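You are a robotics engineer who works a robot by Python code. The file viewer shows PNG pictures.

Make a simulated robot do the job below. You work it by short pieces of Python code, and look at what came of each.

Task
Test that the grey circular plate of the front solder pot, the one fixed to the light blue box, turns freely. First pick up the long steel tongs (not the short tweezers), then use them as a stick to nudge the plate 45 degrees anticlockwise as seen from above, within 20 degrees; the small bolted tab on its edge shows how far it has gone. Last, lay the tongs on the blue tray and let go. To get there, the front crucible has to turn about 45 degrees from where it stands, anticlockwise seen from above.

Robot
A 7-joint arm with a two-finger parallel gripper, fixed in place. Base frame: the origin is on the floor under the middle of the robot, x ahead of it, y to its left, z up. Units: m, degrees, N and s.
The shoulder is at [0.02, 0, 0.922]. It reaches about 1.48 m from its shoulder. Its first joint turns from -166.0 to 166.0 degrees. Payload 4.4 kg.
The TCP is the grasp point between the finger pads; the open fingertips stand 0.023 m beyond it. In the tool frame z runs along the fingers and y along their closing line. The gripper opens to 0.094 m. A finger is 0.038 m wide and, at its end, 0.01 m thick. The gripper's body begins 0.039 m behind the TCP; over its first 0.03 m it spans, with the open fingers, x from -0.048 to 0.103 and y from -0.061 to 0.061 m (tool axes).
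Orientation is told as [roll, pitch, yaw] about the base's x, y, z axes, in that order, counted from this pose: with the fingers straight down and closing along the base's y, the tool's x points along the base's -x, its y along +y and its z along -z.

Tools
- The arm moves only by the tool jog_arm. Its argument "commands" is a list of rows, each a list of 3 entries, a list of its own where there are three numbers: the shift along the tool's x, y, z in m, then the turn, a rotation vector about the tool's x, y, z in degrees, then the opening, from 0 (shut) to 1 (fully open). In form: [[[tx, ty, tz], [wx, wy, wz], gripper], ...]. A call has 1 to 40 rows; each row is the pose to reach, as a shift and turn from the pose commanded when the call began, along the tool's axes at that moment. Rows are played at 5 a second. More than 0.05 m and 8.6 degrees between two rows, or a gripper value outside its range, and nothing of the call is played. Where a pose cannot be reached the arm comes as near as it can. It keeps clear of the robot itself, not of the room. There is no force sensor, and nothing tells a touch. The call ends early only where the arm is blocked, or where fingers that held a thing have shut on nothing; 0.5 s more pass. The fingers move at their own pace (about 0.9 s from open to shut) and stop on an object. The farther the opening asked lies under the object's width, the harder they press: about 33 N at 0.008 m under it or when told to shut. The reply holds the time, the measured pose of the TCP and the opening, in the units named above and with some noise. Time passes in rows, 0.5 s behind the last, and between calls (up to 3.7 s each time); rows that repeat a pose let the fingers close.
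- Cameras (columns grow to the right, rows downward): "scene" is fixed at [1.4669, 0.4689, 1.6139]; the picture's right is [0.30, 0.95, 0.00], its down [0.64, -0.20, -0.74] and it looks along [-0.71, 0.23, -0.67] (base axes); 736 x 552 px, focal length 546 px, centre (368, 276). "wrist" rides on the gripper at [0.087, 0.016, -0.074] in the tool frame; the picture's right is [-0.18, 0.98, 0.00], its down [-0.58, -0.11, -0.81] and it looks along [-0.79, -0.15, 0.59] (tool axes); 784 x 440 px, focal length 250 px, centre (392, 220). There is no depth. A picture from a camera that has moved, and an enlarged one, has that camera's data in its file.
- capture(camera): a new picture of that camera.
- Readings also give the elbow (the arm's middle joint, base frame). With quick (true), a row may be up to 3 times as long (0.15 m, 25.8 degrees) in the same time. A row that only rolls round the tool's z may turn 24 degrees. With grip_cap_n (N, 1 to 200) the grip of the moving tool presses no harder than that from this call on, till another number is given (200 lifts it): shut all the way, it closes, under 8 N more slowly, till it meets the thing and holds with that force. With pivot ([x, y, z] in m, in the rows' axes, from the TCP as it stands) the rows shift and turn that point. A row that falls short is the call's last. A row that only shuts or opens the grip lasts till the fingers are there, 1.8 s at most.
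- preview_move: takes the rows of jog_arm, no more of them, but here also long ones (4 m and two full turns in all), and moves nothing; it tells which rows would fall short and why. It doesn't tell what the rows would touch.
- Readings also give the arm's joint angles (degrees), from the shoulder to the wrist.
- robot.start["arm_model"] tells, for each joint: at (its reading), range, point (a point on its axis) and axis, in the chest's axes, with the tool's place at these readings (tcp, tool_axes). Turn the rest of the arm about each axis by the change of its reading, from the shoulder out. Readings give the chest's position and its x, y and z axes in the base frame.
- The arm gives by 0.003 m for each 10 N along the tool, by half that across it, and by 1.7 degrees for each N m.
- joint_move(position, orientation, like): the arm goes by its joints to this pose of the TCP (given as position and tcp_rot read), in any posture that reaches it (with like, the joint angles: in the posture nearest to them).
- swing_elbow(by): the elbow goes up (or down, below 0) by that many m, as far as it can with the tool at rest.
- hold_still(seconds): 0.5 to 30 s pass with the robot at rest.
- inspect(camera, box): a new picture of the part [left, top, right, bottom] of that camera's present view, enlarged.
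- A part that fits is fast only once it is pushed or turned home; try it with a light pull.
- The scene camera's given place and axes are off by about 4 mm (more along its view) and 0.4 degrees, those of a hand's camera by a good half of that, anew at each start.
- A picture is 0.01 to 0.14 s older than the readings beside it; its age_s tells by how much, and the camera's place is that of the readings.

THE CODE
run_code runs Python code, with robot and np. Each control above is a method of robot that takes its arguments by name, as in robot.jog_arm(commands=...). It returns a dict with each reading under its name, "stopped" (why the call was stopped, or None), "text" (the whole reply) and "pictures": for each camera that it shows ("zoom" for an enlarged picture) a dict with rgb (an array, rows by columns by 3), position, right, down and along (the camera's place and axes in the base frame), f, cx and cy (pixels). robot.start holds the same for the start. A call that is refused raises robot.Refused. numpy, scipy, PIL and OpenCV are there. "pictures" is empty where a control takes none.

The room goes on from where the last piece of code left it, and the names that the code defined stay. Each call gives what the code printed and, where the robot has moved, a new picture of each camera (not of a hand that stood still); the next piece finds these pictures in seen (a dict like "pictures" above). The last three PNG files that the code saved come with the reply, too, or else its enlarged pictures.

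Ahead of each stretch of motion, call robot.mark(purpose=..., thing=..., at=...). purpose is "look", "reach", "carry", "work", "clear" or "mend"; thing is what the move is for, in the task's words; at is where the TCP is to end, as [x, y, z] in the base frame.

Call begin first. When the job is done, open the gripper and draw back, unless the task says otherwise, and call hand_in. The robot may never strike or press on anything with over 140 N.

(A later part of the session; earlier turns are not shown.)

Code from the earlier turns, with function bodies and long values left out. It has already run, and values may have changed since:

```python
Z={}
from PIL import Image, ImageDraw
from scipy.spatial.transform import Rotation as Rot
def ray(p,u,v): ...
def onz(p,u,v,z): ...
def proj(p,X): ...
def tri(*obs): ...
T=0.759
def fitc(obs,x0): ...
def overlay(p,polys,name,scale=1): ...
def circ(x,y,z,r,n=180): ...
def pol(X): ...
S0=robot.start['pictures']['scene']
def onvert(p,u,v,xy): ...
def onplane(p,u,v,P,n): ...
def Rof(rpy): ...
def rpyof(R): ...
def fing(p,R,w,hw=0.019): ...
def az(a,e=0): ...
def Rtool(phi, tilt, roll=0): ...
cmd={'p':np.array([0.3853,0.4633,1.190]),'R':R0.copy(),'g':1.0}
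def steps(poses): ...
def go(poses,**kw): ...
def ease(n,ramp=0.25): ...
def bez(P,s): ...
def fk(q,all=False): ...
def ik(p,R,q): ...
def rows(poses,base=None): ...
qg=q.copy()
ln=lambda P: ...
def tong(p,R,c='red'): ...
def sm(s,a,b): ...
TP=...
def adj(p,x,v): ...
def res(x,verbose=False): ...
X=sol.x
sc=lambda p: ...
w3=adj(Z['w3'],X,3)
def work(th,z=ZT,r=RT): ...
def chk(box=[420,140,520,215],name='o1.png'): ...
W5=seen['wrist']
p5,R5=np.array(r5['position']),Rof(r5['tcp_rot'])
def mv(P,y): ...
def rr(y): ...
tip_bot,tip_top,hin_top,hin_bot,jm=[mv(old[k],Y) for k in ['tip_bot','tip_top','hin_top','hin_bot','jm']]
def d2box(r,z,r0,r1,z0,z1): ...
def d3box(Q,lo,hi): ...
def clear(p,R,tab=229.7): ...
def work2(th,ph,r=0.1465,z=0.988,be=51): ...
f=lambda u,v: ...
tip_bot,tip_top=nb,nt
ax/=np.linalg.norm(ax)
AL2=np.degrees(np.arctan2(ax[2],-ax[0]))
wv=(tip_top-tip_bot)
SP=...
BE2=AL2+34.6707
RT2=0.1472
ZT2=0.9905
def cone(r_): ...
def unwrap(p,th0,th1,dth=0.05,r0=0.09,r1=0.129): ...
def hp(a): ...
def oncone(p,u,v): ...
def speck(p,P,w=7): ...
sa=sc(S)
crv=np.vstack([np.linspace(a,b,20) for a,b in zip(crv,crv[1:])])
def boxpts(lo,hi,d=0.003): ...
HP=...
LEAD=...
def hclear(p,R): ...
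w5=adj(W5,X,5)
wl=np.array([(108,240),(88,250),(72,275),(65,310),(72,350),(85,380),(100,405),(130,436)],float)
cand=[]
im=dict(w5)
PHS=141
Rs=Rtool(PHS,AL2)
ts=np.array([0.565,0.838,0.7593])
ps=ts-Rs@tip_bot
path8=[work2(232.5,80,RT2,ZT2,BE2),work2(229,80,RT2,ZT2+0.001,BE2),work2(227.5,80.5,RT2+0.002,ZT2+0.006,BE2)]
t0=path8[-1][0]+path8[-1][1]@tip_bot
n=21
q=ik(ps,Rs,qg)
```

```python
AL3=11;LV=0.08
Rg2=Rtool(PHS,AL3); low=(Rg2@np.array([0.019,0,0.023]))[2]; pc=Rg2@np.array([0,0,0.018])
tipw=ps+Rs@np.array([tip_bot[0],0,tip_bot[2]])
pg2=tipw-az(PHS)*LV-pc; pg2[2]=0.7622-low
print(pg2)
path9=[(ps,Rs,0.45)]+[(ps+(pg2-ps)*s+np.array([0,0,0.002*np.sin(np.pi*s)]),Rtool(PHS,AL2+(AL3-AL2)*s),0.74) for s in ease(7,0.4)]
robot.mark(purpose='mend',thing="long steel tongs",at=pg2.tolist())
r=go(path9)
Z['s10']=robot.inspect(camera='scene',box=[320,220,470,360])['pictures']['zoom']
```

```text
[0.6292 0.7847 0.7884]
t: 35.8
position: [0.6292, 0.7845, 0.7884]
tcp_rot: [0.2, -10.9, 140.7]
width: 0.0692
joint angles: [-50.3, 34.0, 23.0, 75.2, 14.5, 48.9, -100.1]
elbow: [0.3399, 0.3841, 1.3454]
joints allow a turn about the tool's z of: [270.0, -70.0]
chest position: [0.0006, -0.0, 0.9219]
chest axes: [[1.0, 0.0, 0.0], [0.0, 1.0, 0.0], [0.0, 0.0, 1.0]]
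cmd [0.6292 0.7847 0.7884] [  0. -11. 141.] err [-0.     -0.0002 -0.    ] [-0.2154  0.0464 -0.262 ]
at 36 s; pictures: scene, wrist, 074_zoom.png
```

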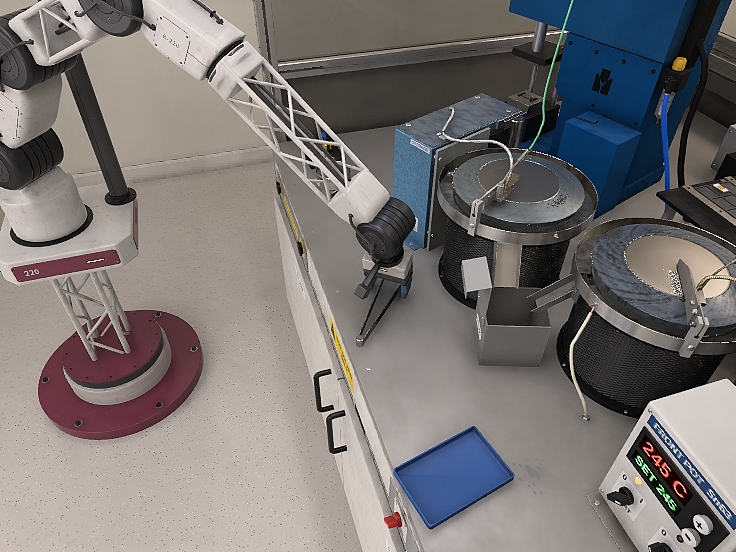

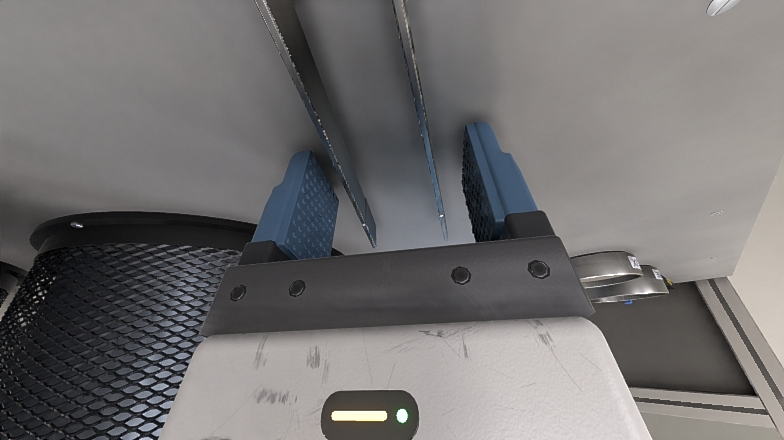

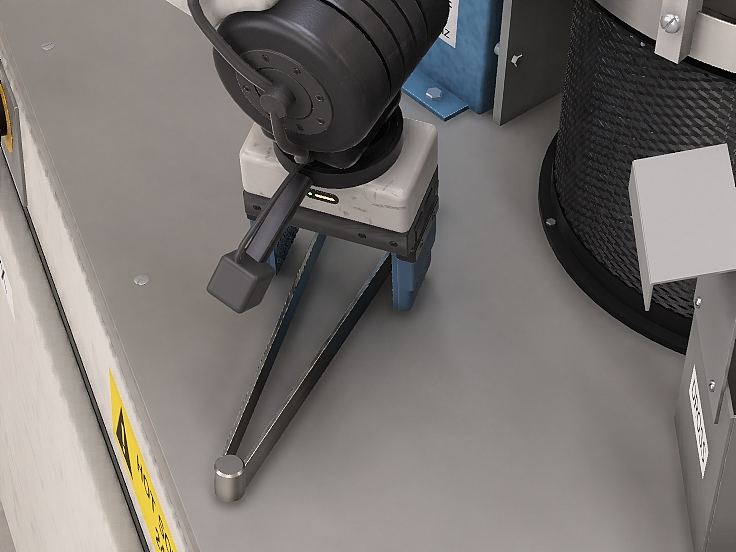

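```python
prev=dict(tip_bot=tip_bot,tip_top=tip_top,hin_top=hin_top,hin_bot=hin_bot)
tip_bot,tip_top,hin_top,hin_bot=[Rg2.T@(ps+Rs@prev[k]-pg2)*[1,0,1] for k in ['tip_bot','tip_top','hin_top','hin_bot']]
def upd():
    global ax,AL2,wv,SP
    ax=(tip_bot-hin_bot);ax/=np.linalg.norm(ax); AL2=np.degrees(np.arctan2(ax[2],-ax[0])); wv=(tip_top-tip_bot)
    SP=np.array([tip_bot-ax*l+wv*w+np.array([0,s*(0.0035+0.015*l),0]) for l in np.arange(0,0.12,0.001) for w in np.linspace(0,1,19) for s in(-1,1)])
upd();print(tip_bot,tip_top,hin_bot,AL2)
BE2=47;PH2=82
wend=work2(225,PH2,0.147,1.005,BE2); te=wend[0]+wend[1]@tip_bot; t0=pg2+Rg2@tip_bot
path10=[(pg2,Rg2,0.0)]
for s in ease(24,0.22):
    t=bez([t0,t0+[0,0,0.1],t0+[0,-0.01,0.2],[0.56,0.85,1.07],te+[0,-0.008,0.05],te],s)
    R=Rtool(PHS+(PH2-PHS)*sm(s,0.05,0.95),AL2-BE2*sm(s,0.15,0.95))
    path10.append((t-R@tip_bot,R,0.0))
for p,R,g in path10[::2]:
    c=clear(p,R);h=hclear(p,R);wr=p-R[:,2]*0.177;print(p,pol(p+R@tip_bot),c['ring'],c['side'],c['tab'],h,pol(wr))
print(steps(path10));print(robot.preview_move(commands=rows(path10+[work2(225.3,PH2,0.146,0.99,BE2),work2(245,78,0.146,0.99,BE2),work2(278,98,0.146,0.99,BE2)]))['text'])
```

```text
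[-0.0763 -0.      0.0445] [-0.0802 -0.      0.0259] [ 0.1759 -0.     -0.0046] 11.0
[0.6292 0.7847 0.7884] (0.23, 247.5, 0.7593) 139.0 91.7 219.4 {'ring': 58.0, 'plate': 84.8, 'side': 127.6, 'lead': 247.3} (0.2862, 270.6, 0.9622)
[0.6292 0.7846 0.8028] (0.2301, 247.5, 0.7737) 126.7 91.7 206.7 {'ring': 56.3, 'plate': 83.1, 'side': 127.7, 'lead': 238.3} (0.2863, 270.6, 0.9765)
[0.6286 0.7834 0.841 ] (0.2306, 247.5, 0.8118) 96.8 92.2 174.2 {'ring': 53.2, 'plate': 80.0, 'side': 128.4, 'lead': 217.4} (0.2878, 270.4, 1.0147)
[0.6243 0.7793 0.8904] (0.2308, 247.5, 0.8605) 70.9 92.2 136.8 {'ring': 57.0, 'plate': 84.0, 'side': 129.4, 'lead': 197.9} (0.2925, 269.0, 1.0645)
[0.615  0.7768 0.9435] (0.2288, 247.1, 0.908) 65.4 88.8 106.1 {'ring': 60.5, 'plate': 87.5, 'side': 124.8, 'lead': 180.9} (0.2895, 265.1, 1.1193)
[0.6014 0.7802 0.996 ] (0.2232, 246.1, 0.9515) 58.7 80.6 86.5 {'ring': 68.4, 'plate': 89.0, 'side': 112.3, 'lead': 163.6} (0.2743, 259.3, 1.173)
[0.5854 0.7927 1.0432] (0.2135, 244.3, 0.9884) 47.6 66.9 72.8 {'ring': 86.1, 'plate': 101.3, 'side': 97.4, 'lead': 145.9} (0.2458, 251.9, 1.2184)
[0.57   0.8147 1.0806] (0.2, 241.7, 1.016) 41.7 48.0 62.5 {'ring': 89.5, 'plate': 107.5, 'side': 87.9, 'lead': 126.7} (0.207, 243.3, 1.2501)
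[0.5576 0.8435 1.1047] (0.1839, 237.9, 1.0321) 39.7 30.2 53.2 {'ring': 93.4, 'plate': 104.0, 'side': 83.0, 'lead': 105.9} (0.1648, 233.0, 1.2651)
[0.5493 0.8737 1.1134] (0.1677, 233.1, 1.0355) 36.8 19.8 41.3 {'ring': 91.1, 'plate': 95.7, 'side': 64.1, 'lead': 84.9} (0.1285, 220.6, 1.2643)
[0.5449 0.8981 1.1069] (0.1546, 228.3, 1.0265) 27.2 15.0 26.6 {'ring': 79.8, 'plate': 80.5, 'side': 45.0, 'lead': 62.8} (0.1068, 207.9, 1.2513)
[0.5437 0.9087 1.0927] (0.1482, 225.5, 1.0119) 14.6 12.2 12.8 {'ring': 64.4, 'plate': 64.4, 'side': 27.8, 'lead': 44.8} (0.1017, 201.9, 1.2359)
[0.5436 0.9105 1.0859] (0.147, 225.0, 1.005) 10.3 11.7 8.4 {'ring': 57.4, 'plate': 58.0, 'side': 20.8, 'lead': 37.9} (0.1011, 201.0, 1.2291)
(25, np.float64(0.027372695656356052), np.float64(6.510455099384836))
every row is in reach
at 36 s; pictures: scene, wrist
```

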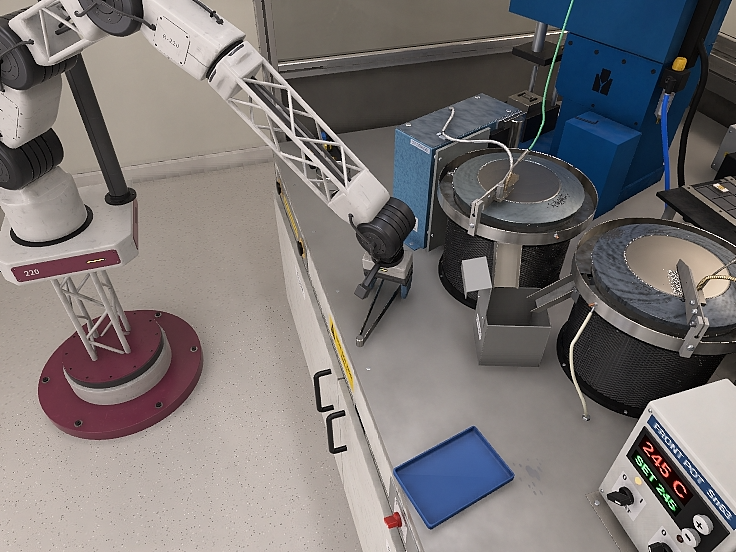

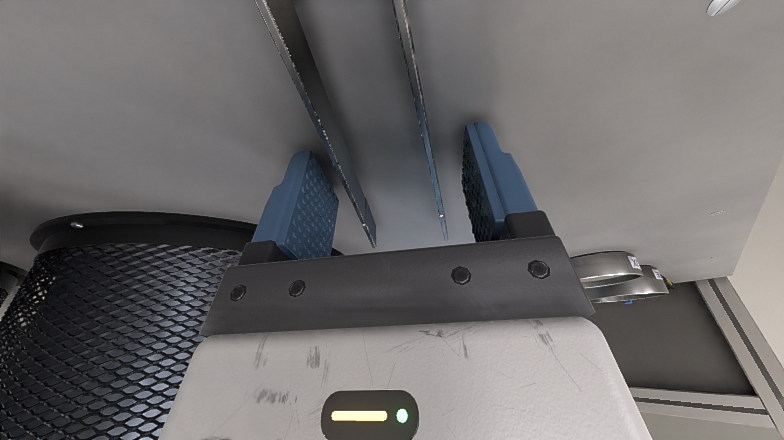

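```python
r=go(path10[:1]); Wg2=robot.capture(camera='wrist')['pictures']['wrist']
if 0.005<r['width']<0.013:
    robot.mark(purpose='reach',thing="small bolted tab on the front pot's grey plate",at=work2(225.3,PH2,0.146,0.99,BE2)[0].tolist())
    r=go(path10[1:]); r11=r
    Z['s11']=chk([410,135,490,195])
    Z['s11b']=chk([350,50,500,190],'o2.png')
Image.fromarray(Wg2['rgb']).save('o3.png')
```

```text
t: 38.3
position: [0.6291, 0.7843, 0.7883]
tcp_rot: [0.2, -10.9, 140.7]
width: 0.0087
joint angles: [-50.3, 34.0, 23.1, 75.2, 14.6, 48.9, -100.1]
elbow: [0.3399, 0.3841, 1.3454]
joints allow a turn about the tool's z of: [270.0, -70.0]
chest position: [0.0006, -0.0, 0.9219]
chest axes: [[1.0, 0.0, 0.0], [0.0, 1.0, 0.0], [0.0, 0.0, 1.0]]
cmd [0.6292 0.7847 0.7884] [  0. -11. 141.] err [-0.0001 -0.0004 -0.0001] [-0.2154  0.0464 -0.262 ]
t: 43.6
position: [0.5446, 0.9112, 1.0865]
tcp_rot: [0.0, 35.8, 82.1]
width: 0.0087
joint angles: [-62.0, 44.3, 7.3, 52.7, -12.2, 109.5, -20.6]
elbow: [0.2688, 0.4693, 1.3366]
joints allow a turn about the tool's z of: [190.0, -150.0]
chest position: [0.0006, -0.0, 0.9219]
chest axes: [[1.0, 0.0, 0.0], [0.0, 1.0, 0.0], [0.0, 0.0, 1.0]]
cmd [0.5436 0.9105 1.0859] [-0. 36. 82.] err [0.001  0.0007 0.0006] [ 0.1981 -0.0277  0.1   ]
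at 44 s; pictures: scene, wrist, o1.png, o2.png, o3.png
```

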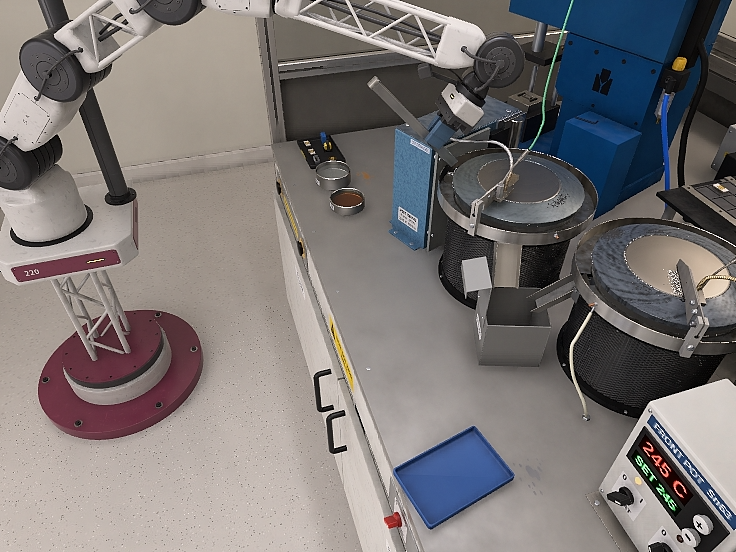

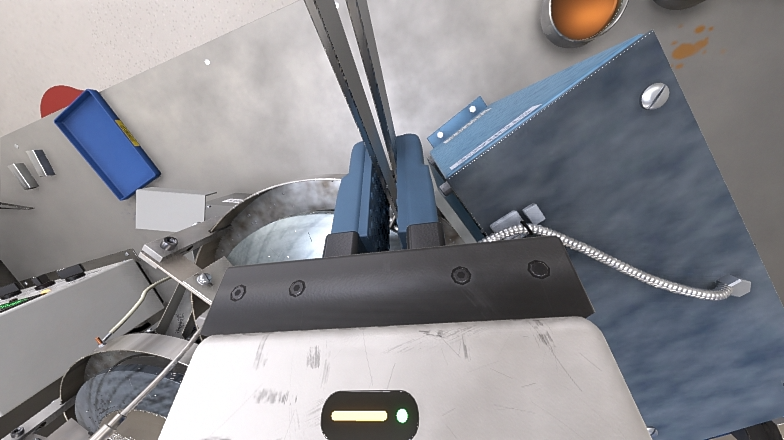

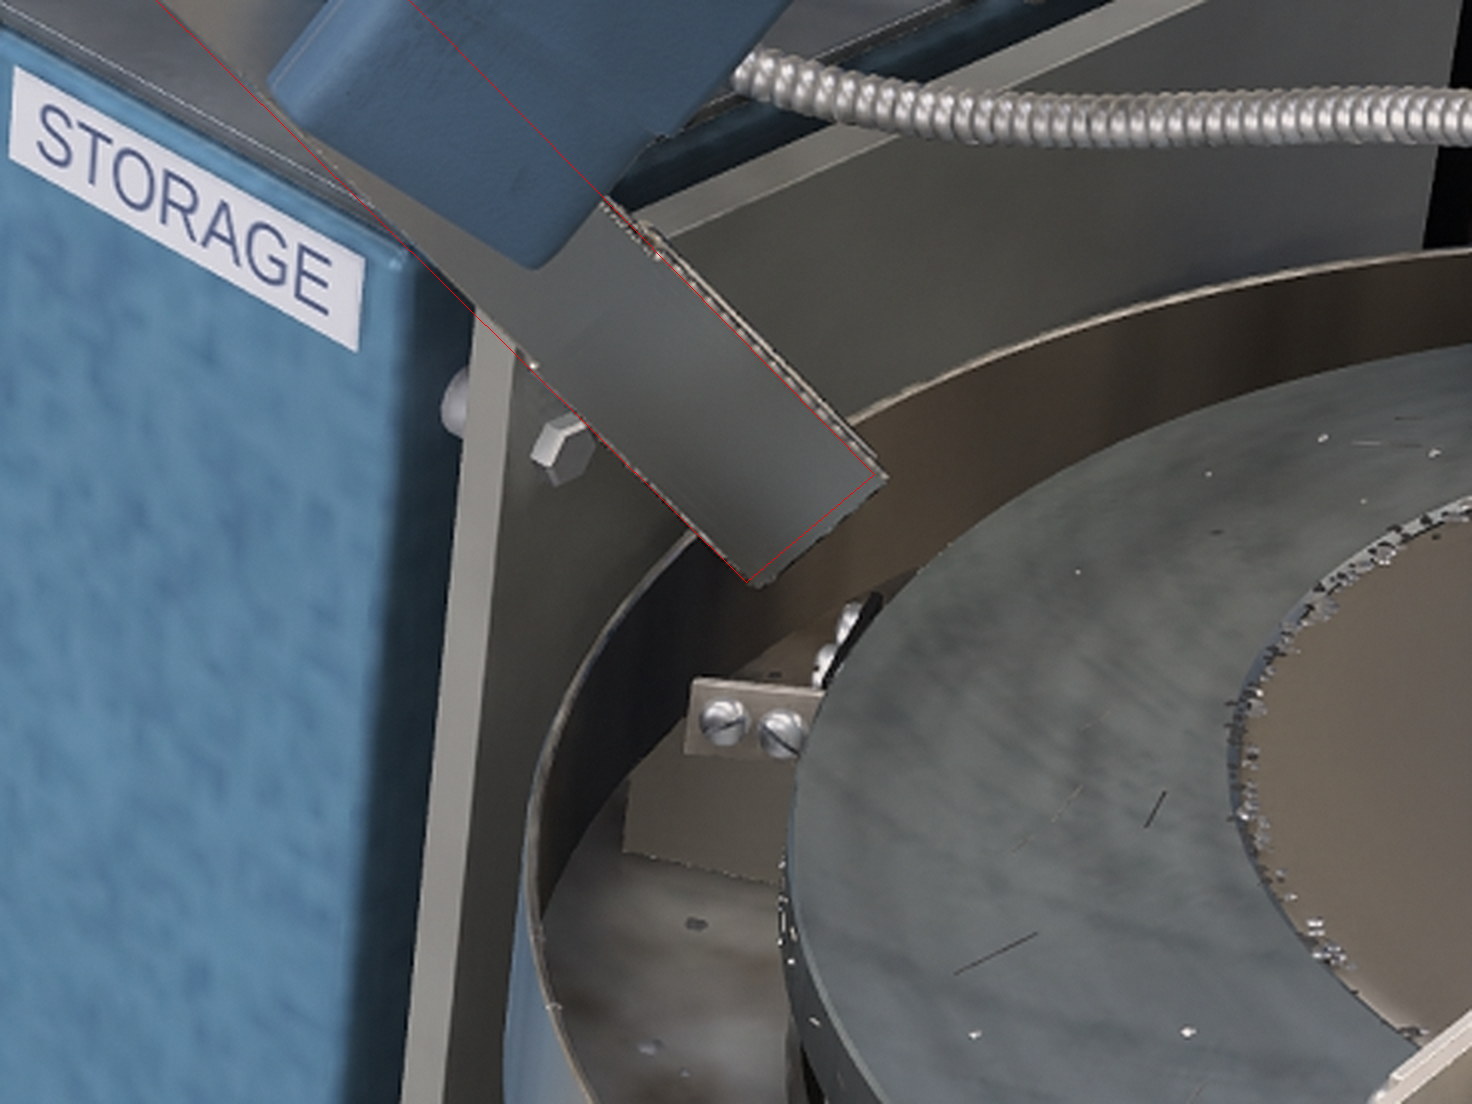

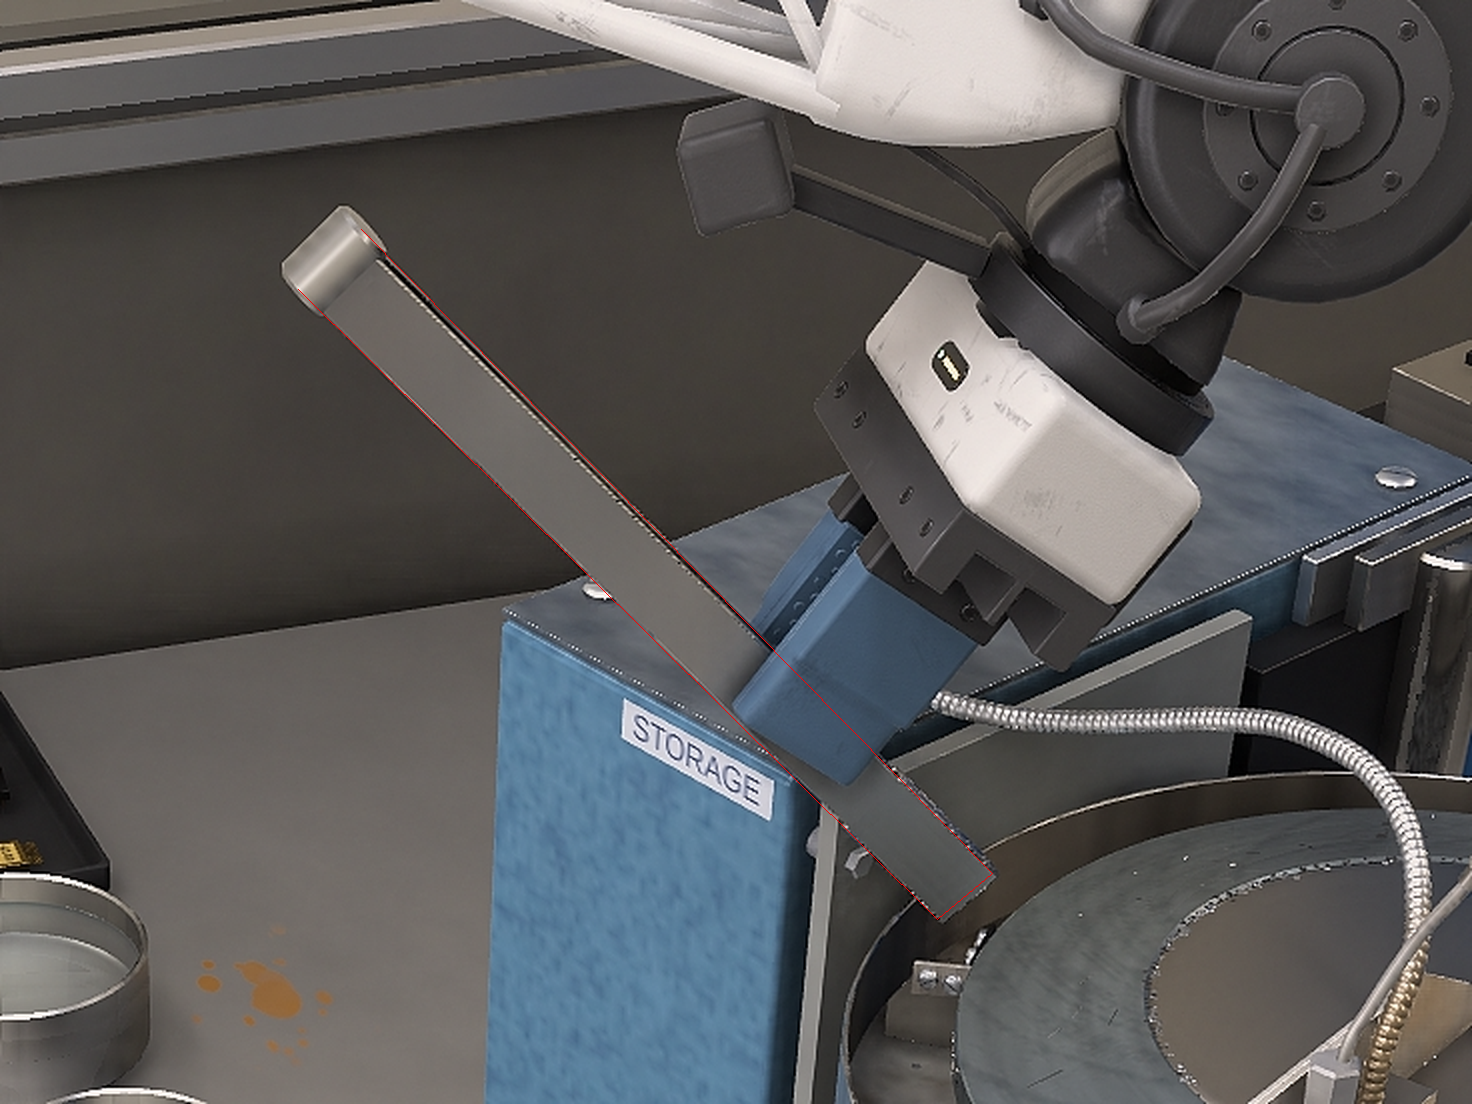

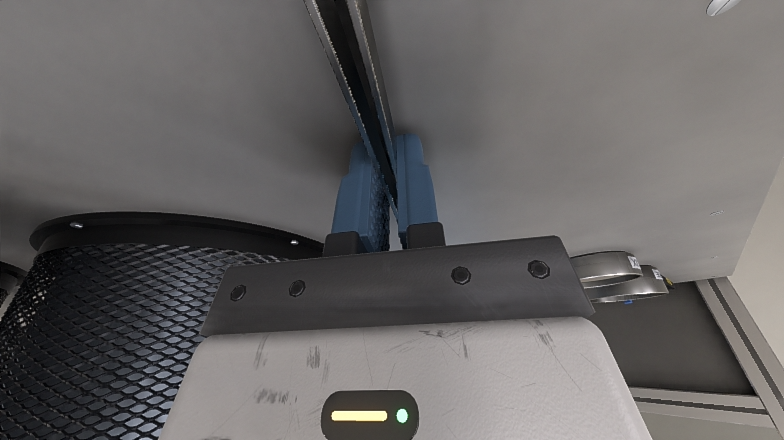

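```python
W11=seen['wrist']
p6,R6=cmd['p'],cmd['R']
f=lambda u,v:R6.T@(onplane(sc(Z['s11']),u,v,p6+R6[:,1]*(-0.0035),R6[:,1])-p6)
nb,nt=f(757/2,590/2),f(888/2,480/2);print(nb,tip_bot,nt,tip_top)
nb[1]=nt[1]=0;tip_bot,tip_top=nb,nt;upd();BE2=AL2+36
RT2=0.1468;ZT2=0.9905
def push(th,ph,ff):
    p,R,g=work2(th,ph,RT2,ZT2,BE2); return (p-R[:,1]*ff,R,g)
r0_,th0_,z0_=pol(p6+R6@tip_bot);print(r0_,th0_,z0_)
path12=[work2(th0_+(226-th0_)*s,PH2-2*s,r0_+(RT2-r0_)*sm(s,0,0.7),z0_+(ZT2-z0_)*s,BE2) for s in ease(5,0.3)]
path12+=[push(227,80,0),push(227.8,79.7,0.001),push(228,79.3,0.004),push(229,79,0.005),push(230.3,78.6,0.005),push(231.4,78.2,0.005),push(232,78,0.005)]
for p,R,g in path12: print(clear(p,R,229.9),hclear(p,R))
assert min(hclear(p,R)['side'] for p,R,g in path12)>7
robot.mark(purpose='work',thing="grey circular plate of the front solder pot",at=push(273,98,0.005)[0].tolist())
r=go(path12); r12=r
Z['s12']=chk([410,145,490,205])
print('defl in tool',Rot.from_matrix(cmd['R'].T@Rof(r['tcp_rot'])).as_rotvec(degrees=True))
```

```text
[-0.0769 -0.0035  0.0425] [-0.0763 -0.      0.0445] [-0.0807 -0.0035  0.0236] [-0.0802 -0.      0.0259]
0.1457 224.6 1.0063
{'ring': 10.8, 'plate': 8.8, 'screw': 8.5, 'side': 11.9, 'tab': 8.9} {'ring': 55.5, 'plate': 56.6, 'side': 19.2, 'lead': 36.3}
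{'ring': 8.0, 'plate': 6.6, 'screw': 6.3, 'side': 12.0, 'tab': 6.3} {'ring': 51.7, 'plate': 54.2, 'side': 16.2, 'lead': 33.2}
{'ring': 5.2, 'plate': 4.3, 'screw': 4.0, 'side': 12.3, 'tab': 4.2} {'ring': 48.0, 'plate': 52.0, 'side': 13.7, 'lead': 30.0}
{'ring': 2.7, 'plate': 1.7, 'screw': 1.4, 'side': 12.7, 'tab': 3.4} {'ring': 44.3, 'plate': 49.6, 'side': 11.9, 'lead': 26.7}
{'ring': 1.5, 'plate': 0.7, 'screw': 0.3, 'side': 13.0, 'tab': 3.0} {'ring': 42.4, 'plate': 48.5, 'side': 11.0, 'lead': 25.0}
{'ring': 1.5, 'plate': 0.6, 'screw': 0.3, 'side': 15.1, 'tab': 0.9} {'ring': 42.6, 'plate': 48.9, 'side': 13.0, 'lead': 25.9}
{'ring': 1.9, 'plate': -0.1, 'screw': -0.3, 'side': 17.8, 'tab': -1.2} {'ring': 42.6, 'plate': 49.1, 'side': 14.9, 'lead': 26.8}
{'ring': 3.0, 'plate': -1.0, 'screw': -1.0, 'side': 21.0, 'tab': -1.4} {'ring': 42.4, 'plate': 48.5, 'side': 16.5, 'lead': 27.6}
{'ring': 3.2, 'plate': -1.0, 'screw': -1.0, 'side': 24.2, 'tab': -0.9} {'ring': 42.5, 'plate': 48.8, 'side': 19.1, 'lead': 28.9}
{'ring': 3.1, 'plate': -1.0, 'screw': -1.0, 'side': 26.9, 'tab': -1.4} {'ring': 42.8, 'plate': 49.5, 'side': 20.8, 'lead': 30.8}
{'ring': 3.0, 'plate': -1.0, 'screw': -1.0, 'side': 29.3, 'tab': -0.6} {'ring': 43.0, 'plate': 50.1, 'side': 22.4, 'lead': 32.5}
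{'ring': 2.9, 'plate': -1.0, 'screw': -1.0, 'side': 30.7, 'tab': 0.5} {'ring': 43.1, 'plate': 50.5, 'side': 23.3, 'lead': 33.6}
t: 46.2
position: [0.5563, 0.8969, 1.0719]
tcp_rot: [1.8, 35.6, 79.5]
width: 0.0087
joint angles: [-60.7, 43.9, 8.0, 53.7, -9.8, 108.7, -18.7]
elbow: [0.2827, 0.4637, 1.3392]
joints allow a turn about the tool's z of: [190.0, -150.0]
chest position: [0.0005, -0.0, 0.9219]
chest axes: [[1.0, 0.0, 0.0001], [0.0, 1.0, 0.0], [-0.0001, 0.0, 1.0]]
cmd [0.5592 0.8965 1.0701] [ 0. 36. 78.] err [-0.0029  0.0004  0.0018] [0.6771 1.3538 0.447 ]
defl in tool [-0.9225 -0.3808 -1.2227]
at 46 s; pictures: scene, wrist, o1.png
```

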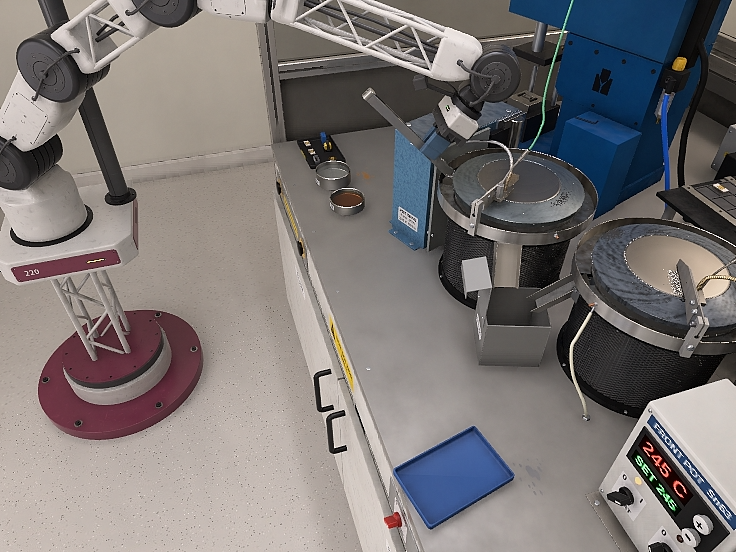

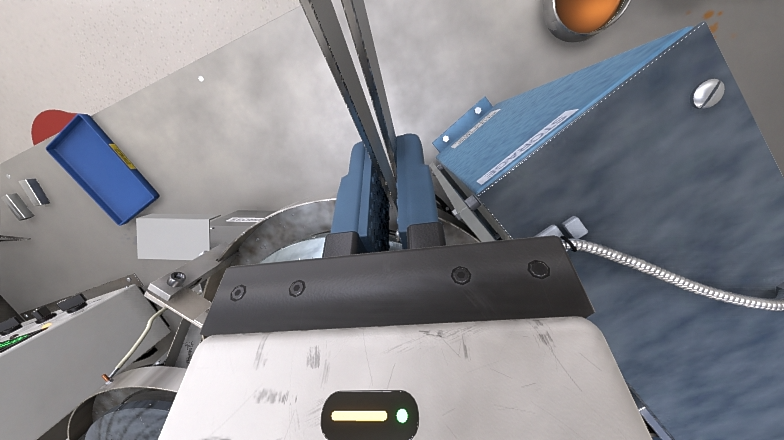

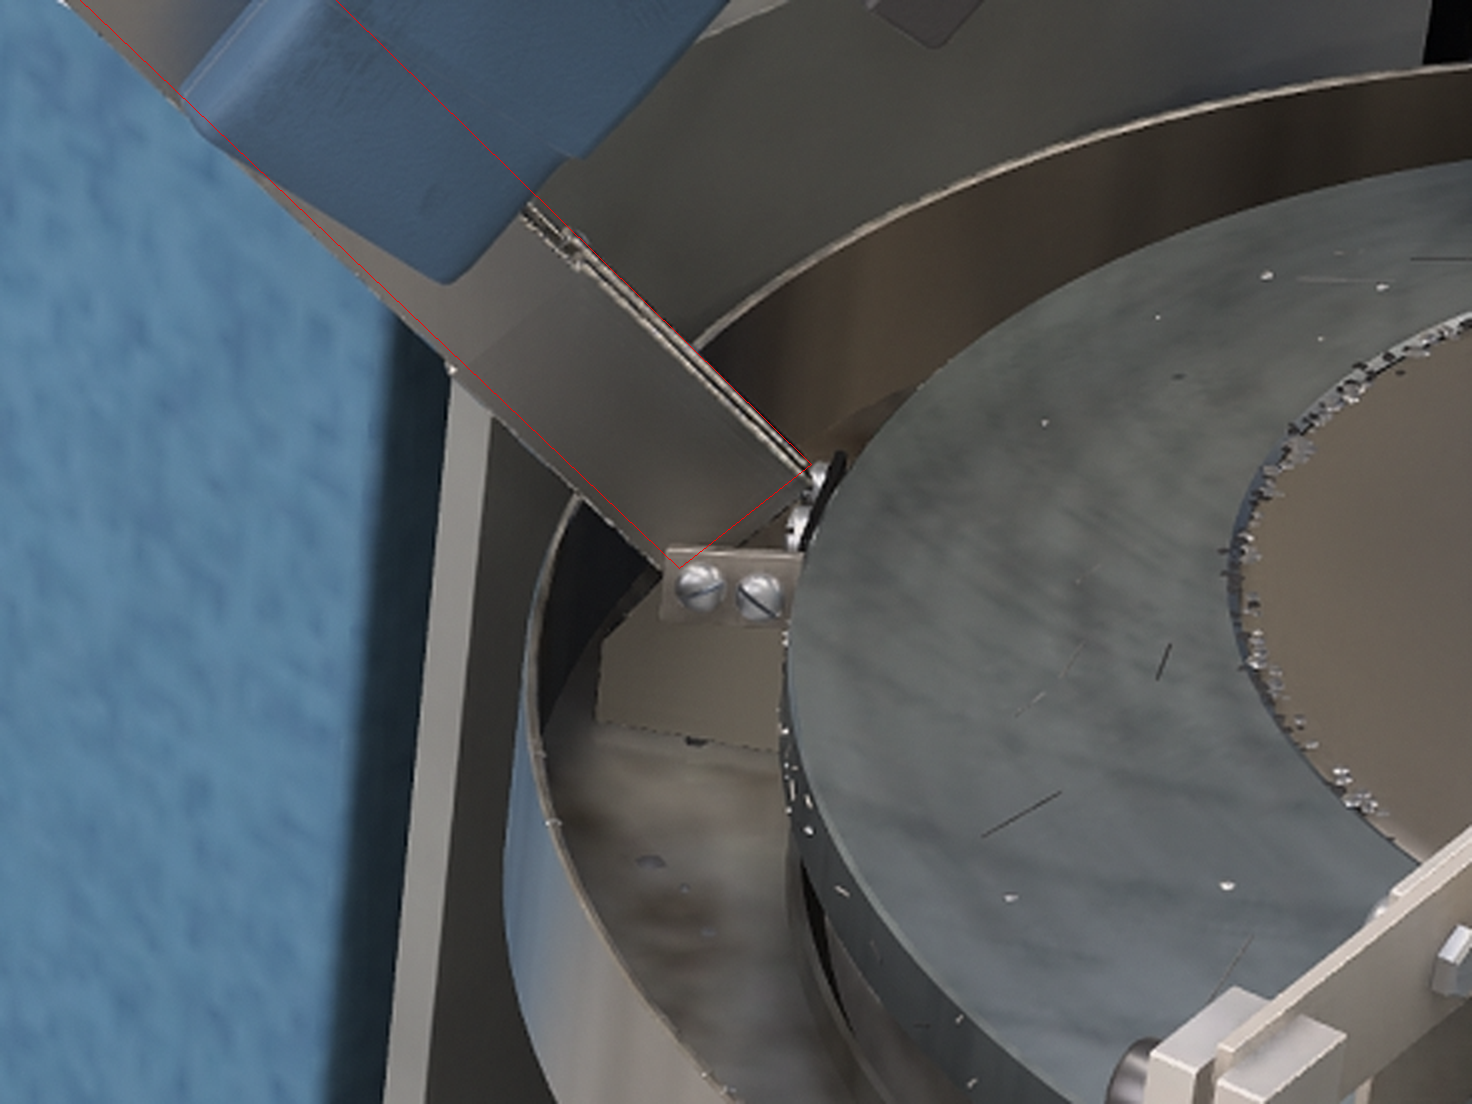

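```python
print('tab',pol(onz(sc(Z['s12']),668/2,546/2,1.0)),'start',pol(onz(sc(Z['s6']),696/2,676/2,1.0)))
gs=np.array([(648,497),(668,470),(685,435),(700,400),(701,350),(708,290),(720,230),(736,175)],float);gs=np.vstack([np.linspace(a,b,20) for a,b in zip(gs,gs[1:])])
GL=[np.array([0.7138,0.97,1.058]),np.array([0.741,0.994,1.141])]
for uv in [(200,290),(160,296),(110,317),(60,331),(5,347)]:
    o=[tri((sc(Z['s3b']),*c),(adj(Z['w3b'],X,3),*uv)) for c in gs]; i=np.argmin([e[1][0] for e in o]); print('green',o[i][0],round(o[i][1][0],4));GL.append(o[i][0])
GL=np.vstack([np.linspace(a,b,10) for a,b in zip(GL,GL[1:])])
POST=np.vstack([np.linspace([0.738,0.903,1.048],[0.68,1.0,1.048],20),np.linspace([0.727,0.905,1.04],[0.735,0.9,0.98],10)])
def phs(th): u=(th-232)/41; return 78+20*u*u
path13=[push(th,phs(th),0.005) for th in 232+41*ease(18,0.2)]
for p,R,g in path13[1::2]:
    P=p+HP@R.T;wr=p-R[:,2]*0.177
    print(pol(p+R@tip_bot),clear(p+R[:,1]*0.005,R)['plate'],clear(p+R[:,1]*0.005,R)['ring'],hclear(p,R),np.linalg.norm(P[:,None]-GL,axis=2).min().round(3),np.linalg.norm(P[:,None]-POST,axis=2).min().round(3),np.linalg.norm(GL-wr,axis=1).min().round(3))
print(robot.preview_move(commands=rows(path13))['text'])
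```

```text
tab (0.147, 234.8, 1.0) start (0.1468, 230.0, 1.0)
green [0.7458 0.9975 1.1554] 0.0001
green [0.7469 1.0013 1.1712] 0.0002
green [0.7439 1.0082 1.1894] 0.0002
green [0.7388 1.0078 1.2081] 0.0001
green [0.7344 1.008  1.225 ] 0.0001
(0.1448, 236.0, 0.9905) -0.0 1.4 {'ring': 43.5, 'plate': 51.3, 'side': 27.4, 'lead': 36.9} 0.1 0.091 0.15
(0.1452, 241.1, 0.9905) -0.2 1.4 {'ring': 44.2, 'plate': 53.1, 'side': 38.5, 'lead': 44.5} 0.093 0.086 0.141
(0.1456, 246.4, 0.9905) -0.3 1.4 {'ring': 44.9, 'plate': 54.5, 'side': 50.4, 'lead': 51.7} 0.086 0.079 0.131
(0.1458, 251.8, 0.9905) -0.3 1.5 {'ring': 45.5, 'plate': 55.6, 'side': 54.0, 'lead': 58.0} 0.077 0.071 0.122
(0.1461, 257.1, 0.9905) -0.2 1.6 {'ring': 46.0, 'plate': 56.5, 'side': 60.5, 'lead': 61.6} 0.069 0.062 0.114
(0.1463, 262.4, 0.9905) -0.2 1.6 {'ring': 46.3, 'plate': 57.1, 'side': 69.3, 'lead': 62.0} 0.061 0.054 0.106
(0.1464, 267.7, 0.9905) -0.1 1.6 {'ring': 46.5, 'plate': 57.4, 'side': 79.7, 'lead': 61.8} 0.053 0.045 0.098
(0.1464, 272.8, 0.9905) -0.1 1.7 {'ring': 46.6, 'plate': 57.5, 'side': 90.5, 'lead': 61.6} 0.045 0.04 0.091
(0.1464, 274.9, 0.9905) -0.1 1.7 {'ring': 46.6, 'plate': 57.6, 'side': 95.4, 'lead': 61.5} 0.042 0.038 0.088
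every row is in reach
at 46 s; pictures: scene, wrist
```

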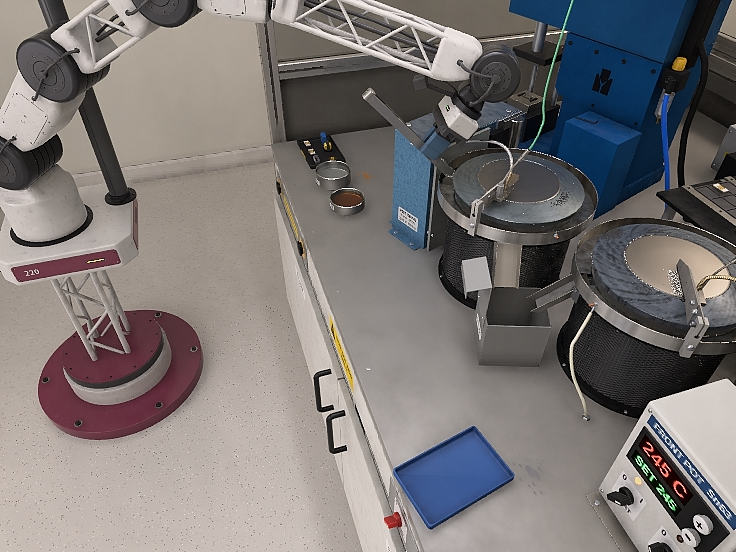

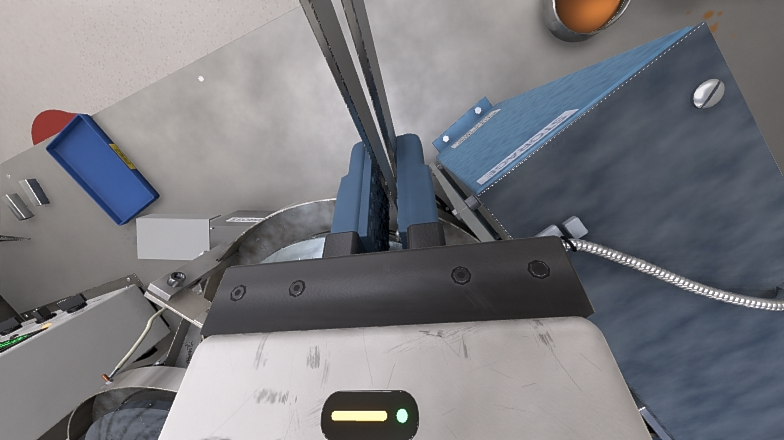

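```python
def phs(th): u=(th-232)/40.3; return 78+25*u**1.5
RT2=0.1471
path13=[push(th,phs(th),0.005) for th in 232+40.3*ease(20,0.2)]
robot.mark(purpose='work',thing="grey circular plate of the front solder pot",at=path13[-1][0].tolist())
r=go(path13); r13=r
Z['s13']=chk([420,160,510,228])
print('defl in tool',Rot.from_matrix(cmd['R'].T@Rof(r['tcp_rot'])).as_rotvec(degrees=True))
Z['s13top']=robot.inspect(camera='scene',box=[430,135,610,260])['pictures']['zoom'];Image.fromarray(Z['s13top']['rgb']).save('o2.png')
```

```text
t: 50.6
position: [0.6699, 0.869, 1.0702]
tcp_rot: [1.3, 35.8, 104.2]
width: 0.0086
joint angles: [-57.1, 45.4, 7.4, 51.8, -24.9, 101.3, -45.9]
elbow: [0.3106, 0.4523, 1.3245]
joints allow a turn about the tool's z of: [210.0, -120.0]
chest position: [0.0005, -0.0, 0.9219]
chest axes: [[1.0, 0.0, 0.0001], [0.0, 1.0, 0.0], [-0.0001, 0.0, 1.0]]
cmd [0.6716 0.8675 1.0701] [  0.  36. 103.] err [-0.0017  0.0015  0.0001] [-0.0532  1.0705  0.4377]
defl in tool [-0.5963 -0.189  -0.9743]
at 51 s; pictures: scene, wrist, o1.png, o2.png
```

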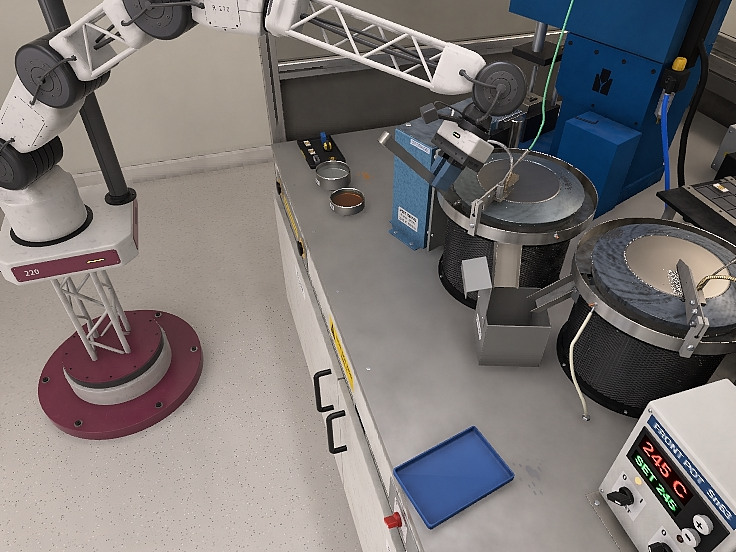

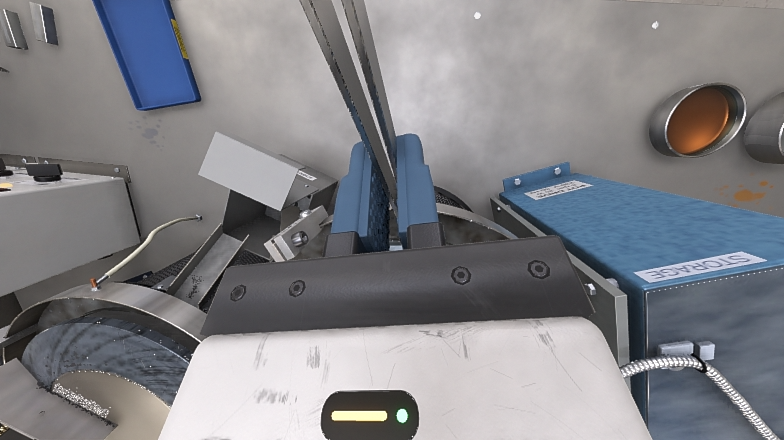

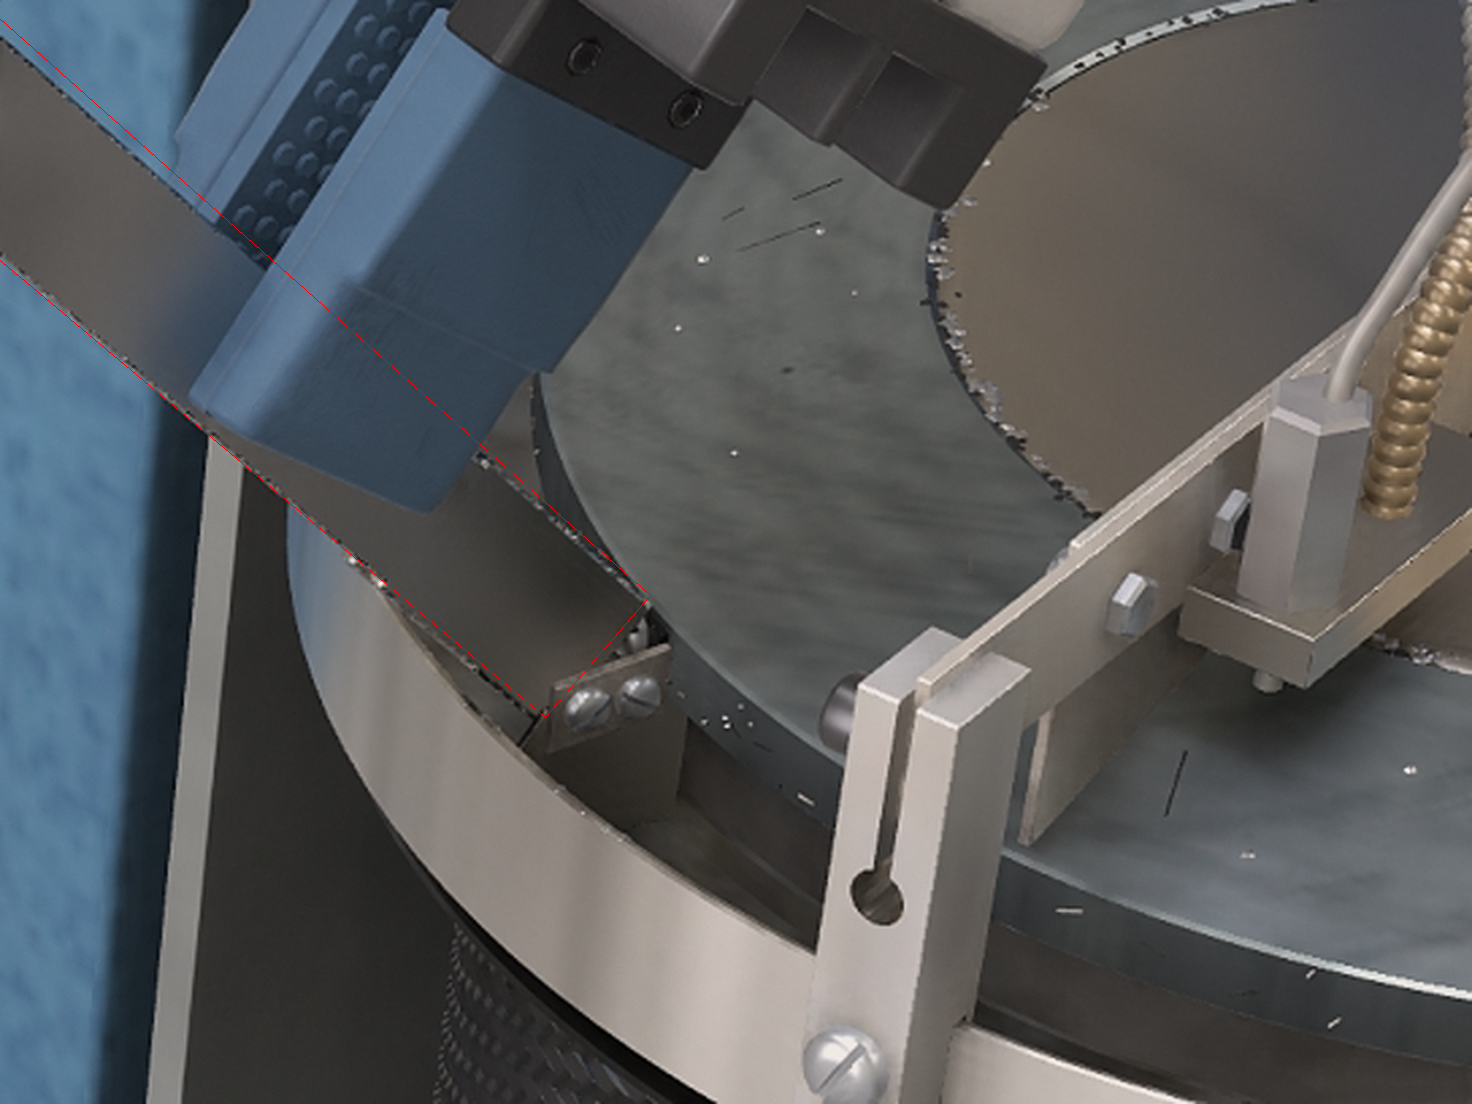

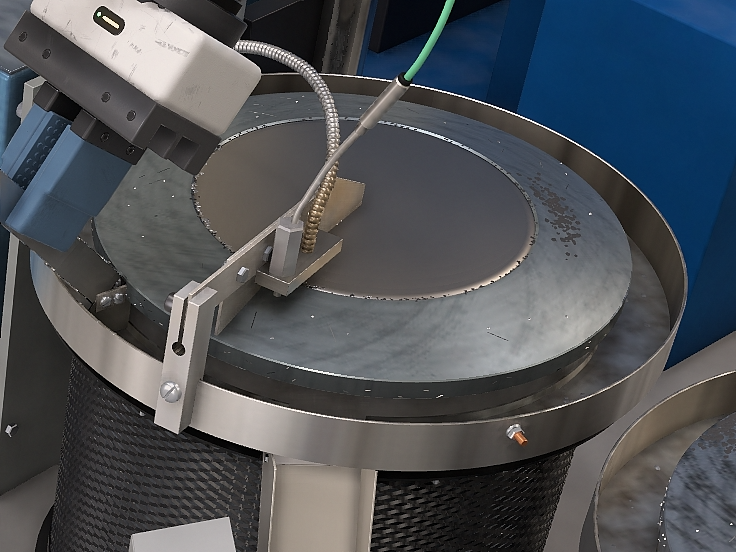

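```python
print('tab',pol(onz(sc(Z['s13']),553/2,684/2,1.0)))
print([round(pol(oncone(sc(Z['s13']),u/2,v/2))[1]-a,1) for (u,v),a in zip([(1248,855),(1410,770),(734,453),(678,328),(703,259)],[266.3,273.1,217.3,202.3,194.2])])
TP[13]=(np.array(r13['position']),Rof(r13['tcp_rot']))
Z['w13']=robot.inspect(camera='wrist',box=[70,0,250,125])['pictures']['zoom']
Z['s_tr1']=robot.inspect(camera='scene',box=[440,418,530,492])['pictures']['zoom']
Z['s_tr2']=robot.inspect(camera='scene',box=[380,455,480,535])['pictures']['zoom']
```

```text
tab (0.1478, 275.1, 1.0)
[45.2, 45.3, 45.2, 45.3, 45.4]
at 51 s; pictures: 093_zoom.png, 094_zoom.png, 095_zoom.png
```

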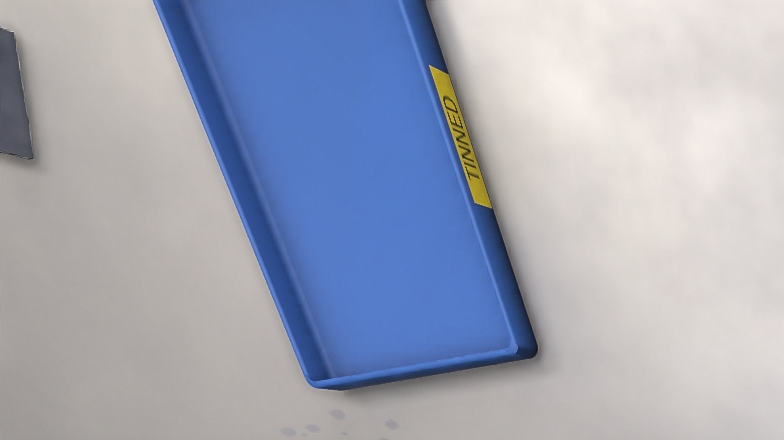

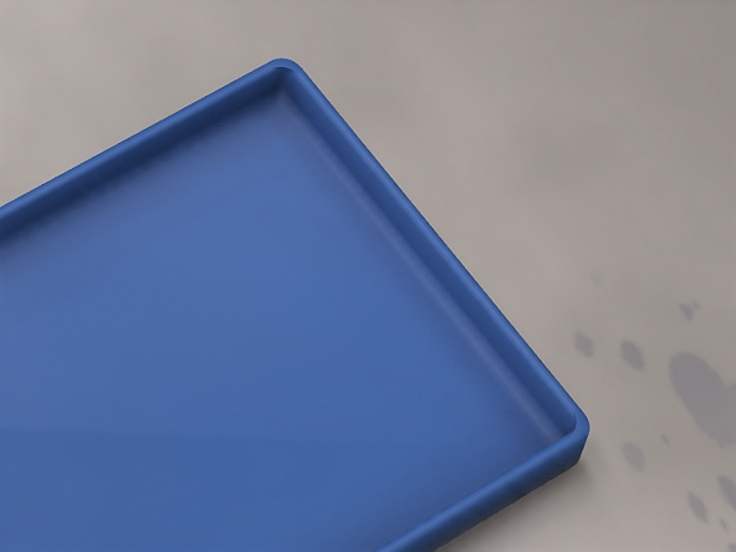

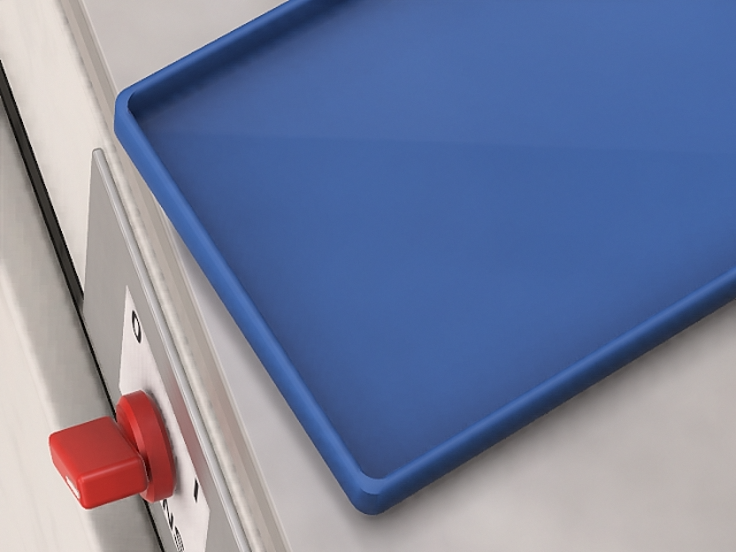

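```python
w13=adj(Z['w13'],X,13);a1=sc(Z['s_tr1']);a2=sc(Z['s_tr2'])
print(tri((a1,283,63),(w13,515,352)),tri((a1,584,428),(w13,312,383)))
print('stains',tri((a1,584,344),(w13,392,425)),tri((a1,633,456),(w13,337,415)))
bb=onz(a1,579,464,T);print('bottom corner',bb,onvert(a1,588,434,bb))
bb=onz(a2,371,515,T);print('bottom corner',bb,onvert(a2,371,490,bb))
for zr in (0.772,0.775):
    K=np.array([onz(a2,122,96,zr),onz(a1,283,63,zr),onz(a1,584,428,zr),onz(a2,371,484,zr)]);print(K,K.mean(0),np.linalg.norm(np.roll(K,-1,0)-K,axis=1))
print('control box',onz(sc(S0),600,489,T),onz(sc(S0),585,492,T),'earth bolt',onz(sc(S0),586,418,T),'pot2 base',onz(sc(S0),560,365,T),onz(sc(S0),610,412,T))
```

```text
(array([1.0141, 0.8111, 0.7722]), [0.0010914967218553088, 0.001091496721855233]) (array([1.1173, 0.8325, 0.7726]), [0.00010410799078937865, 0.000104107990789512])
stains (array([1.0941, 0.848 , 0.7601]), [6.999036092671195e-05, 6.999036092681021e-05]) (array([1.1214, 0.8453, 0.7603]), [0.00032235494959443185, 0.00032235494959430137])
bottom corner [1.1189 0.8332 0.759 ] [1.1186 0.8329 0.7721]
bottom corner [1.152  0.6718 0.759 ] [1.1515 0.671  0.7713]
[[1.0471 0.6498 0.772 ]
 [1.0138 0.8101 0.772 ]
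 [1.1171 0.8328 0.772 ]
 [1.1506 0.6713 0.772 ]] [1.0821 0.741  0.772 ] [0.1636 0.1057 0.1649 0.1056]
[[1.0486 0.6492 0.775 ]
 [1.0154 0.8088 0.775 ]
 [1.1183 0.8315 0.775 ]
 [1.1517 0.6706 0.775 ]] [1.0835 0.74   0.775 ] [0.1631 0.1054 0.1643 0.1053]
control box [1.1753 0.9607 0.759 ] [1.1722 0.9344 0.759 ] earth bolt [1.0526 1.0174 0.759 ] pot2 base [0.9322 1.0394 0.759 ] [1.0549 1.0668 0.759 ]
at 51 s; pictures: none, as the robot has not moved
```

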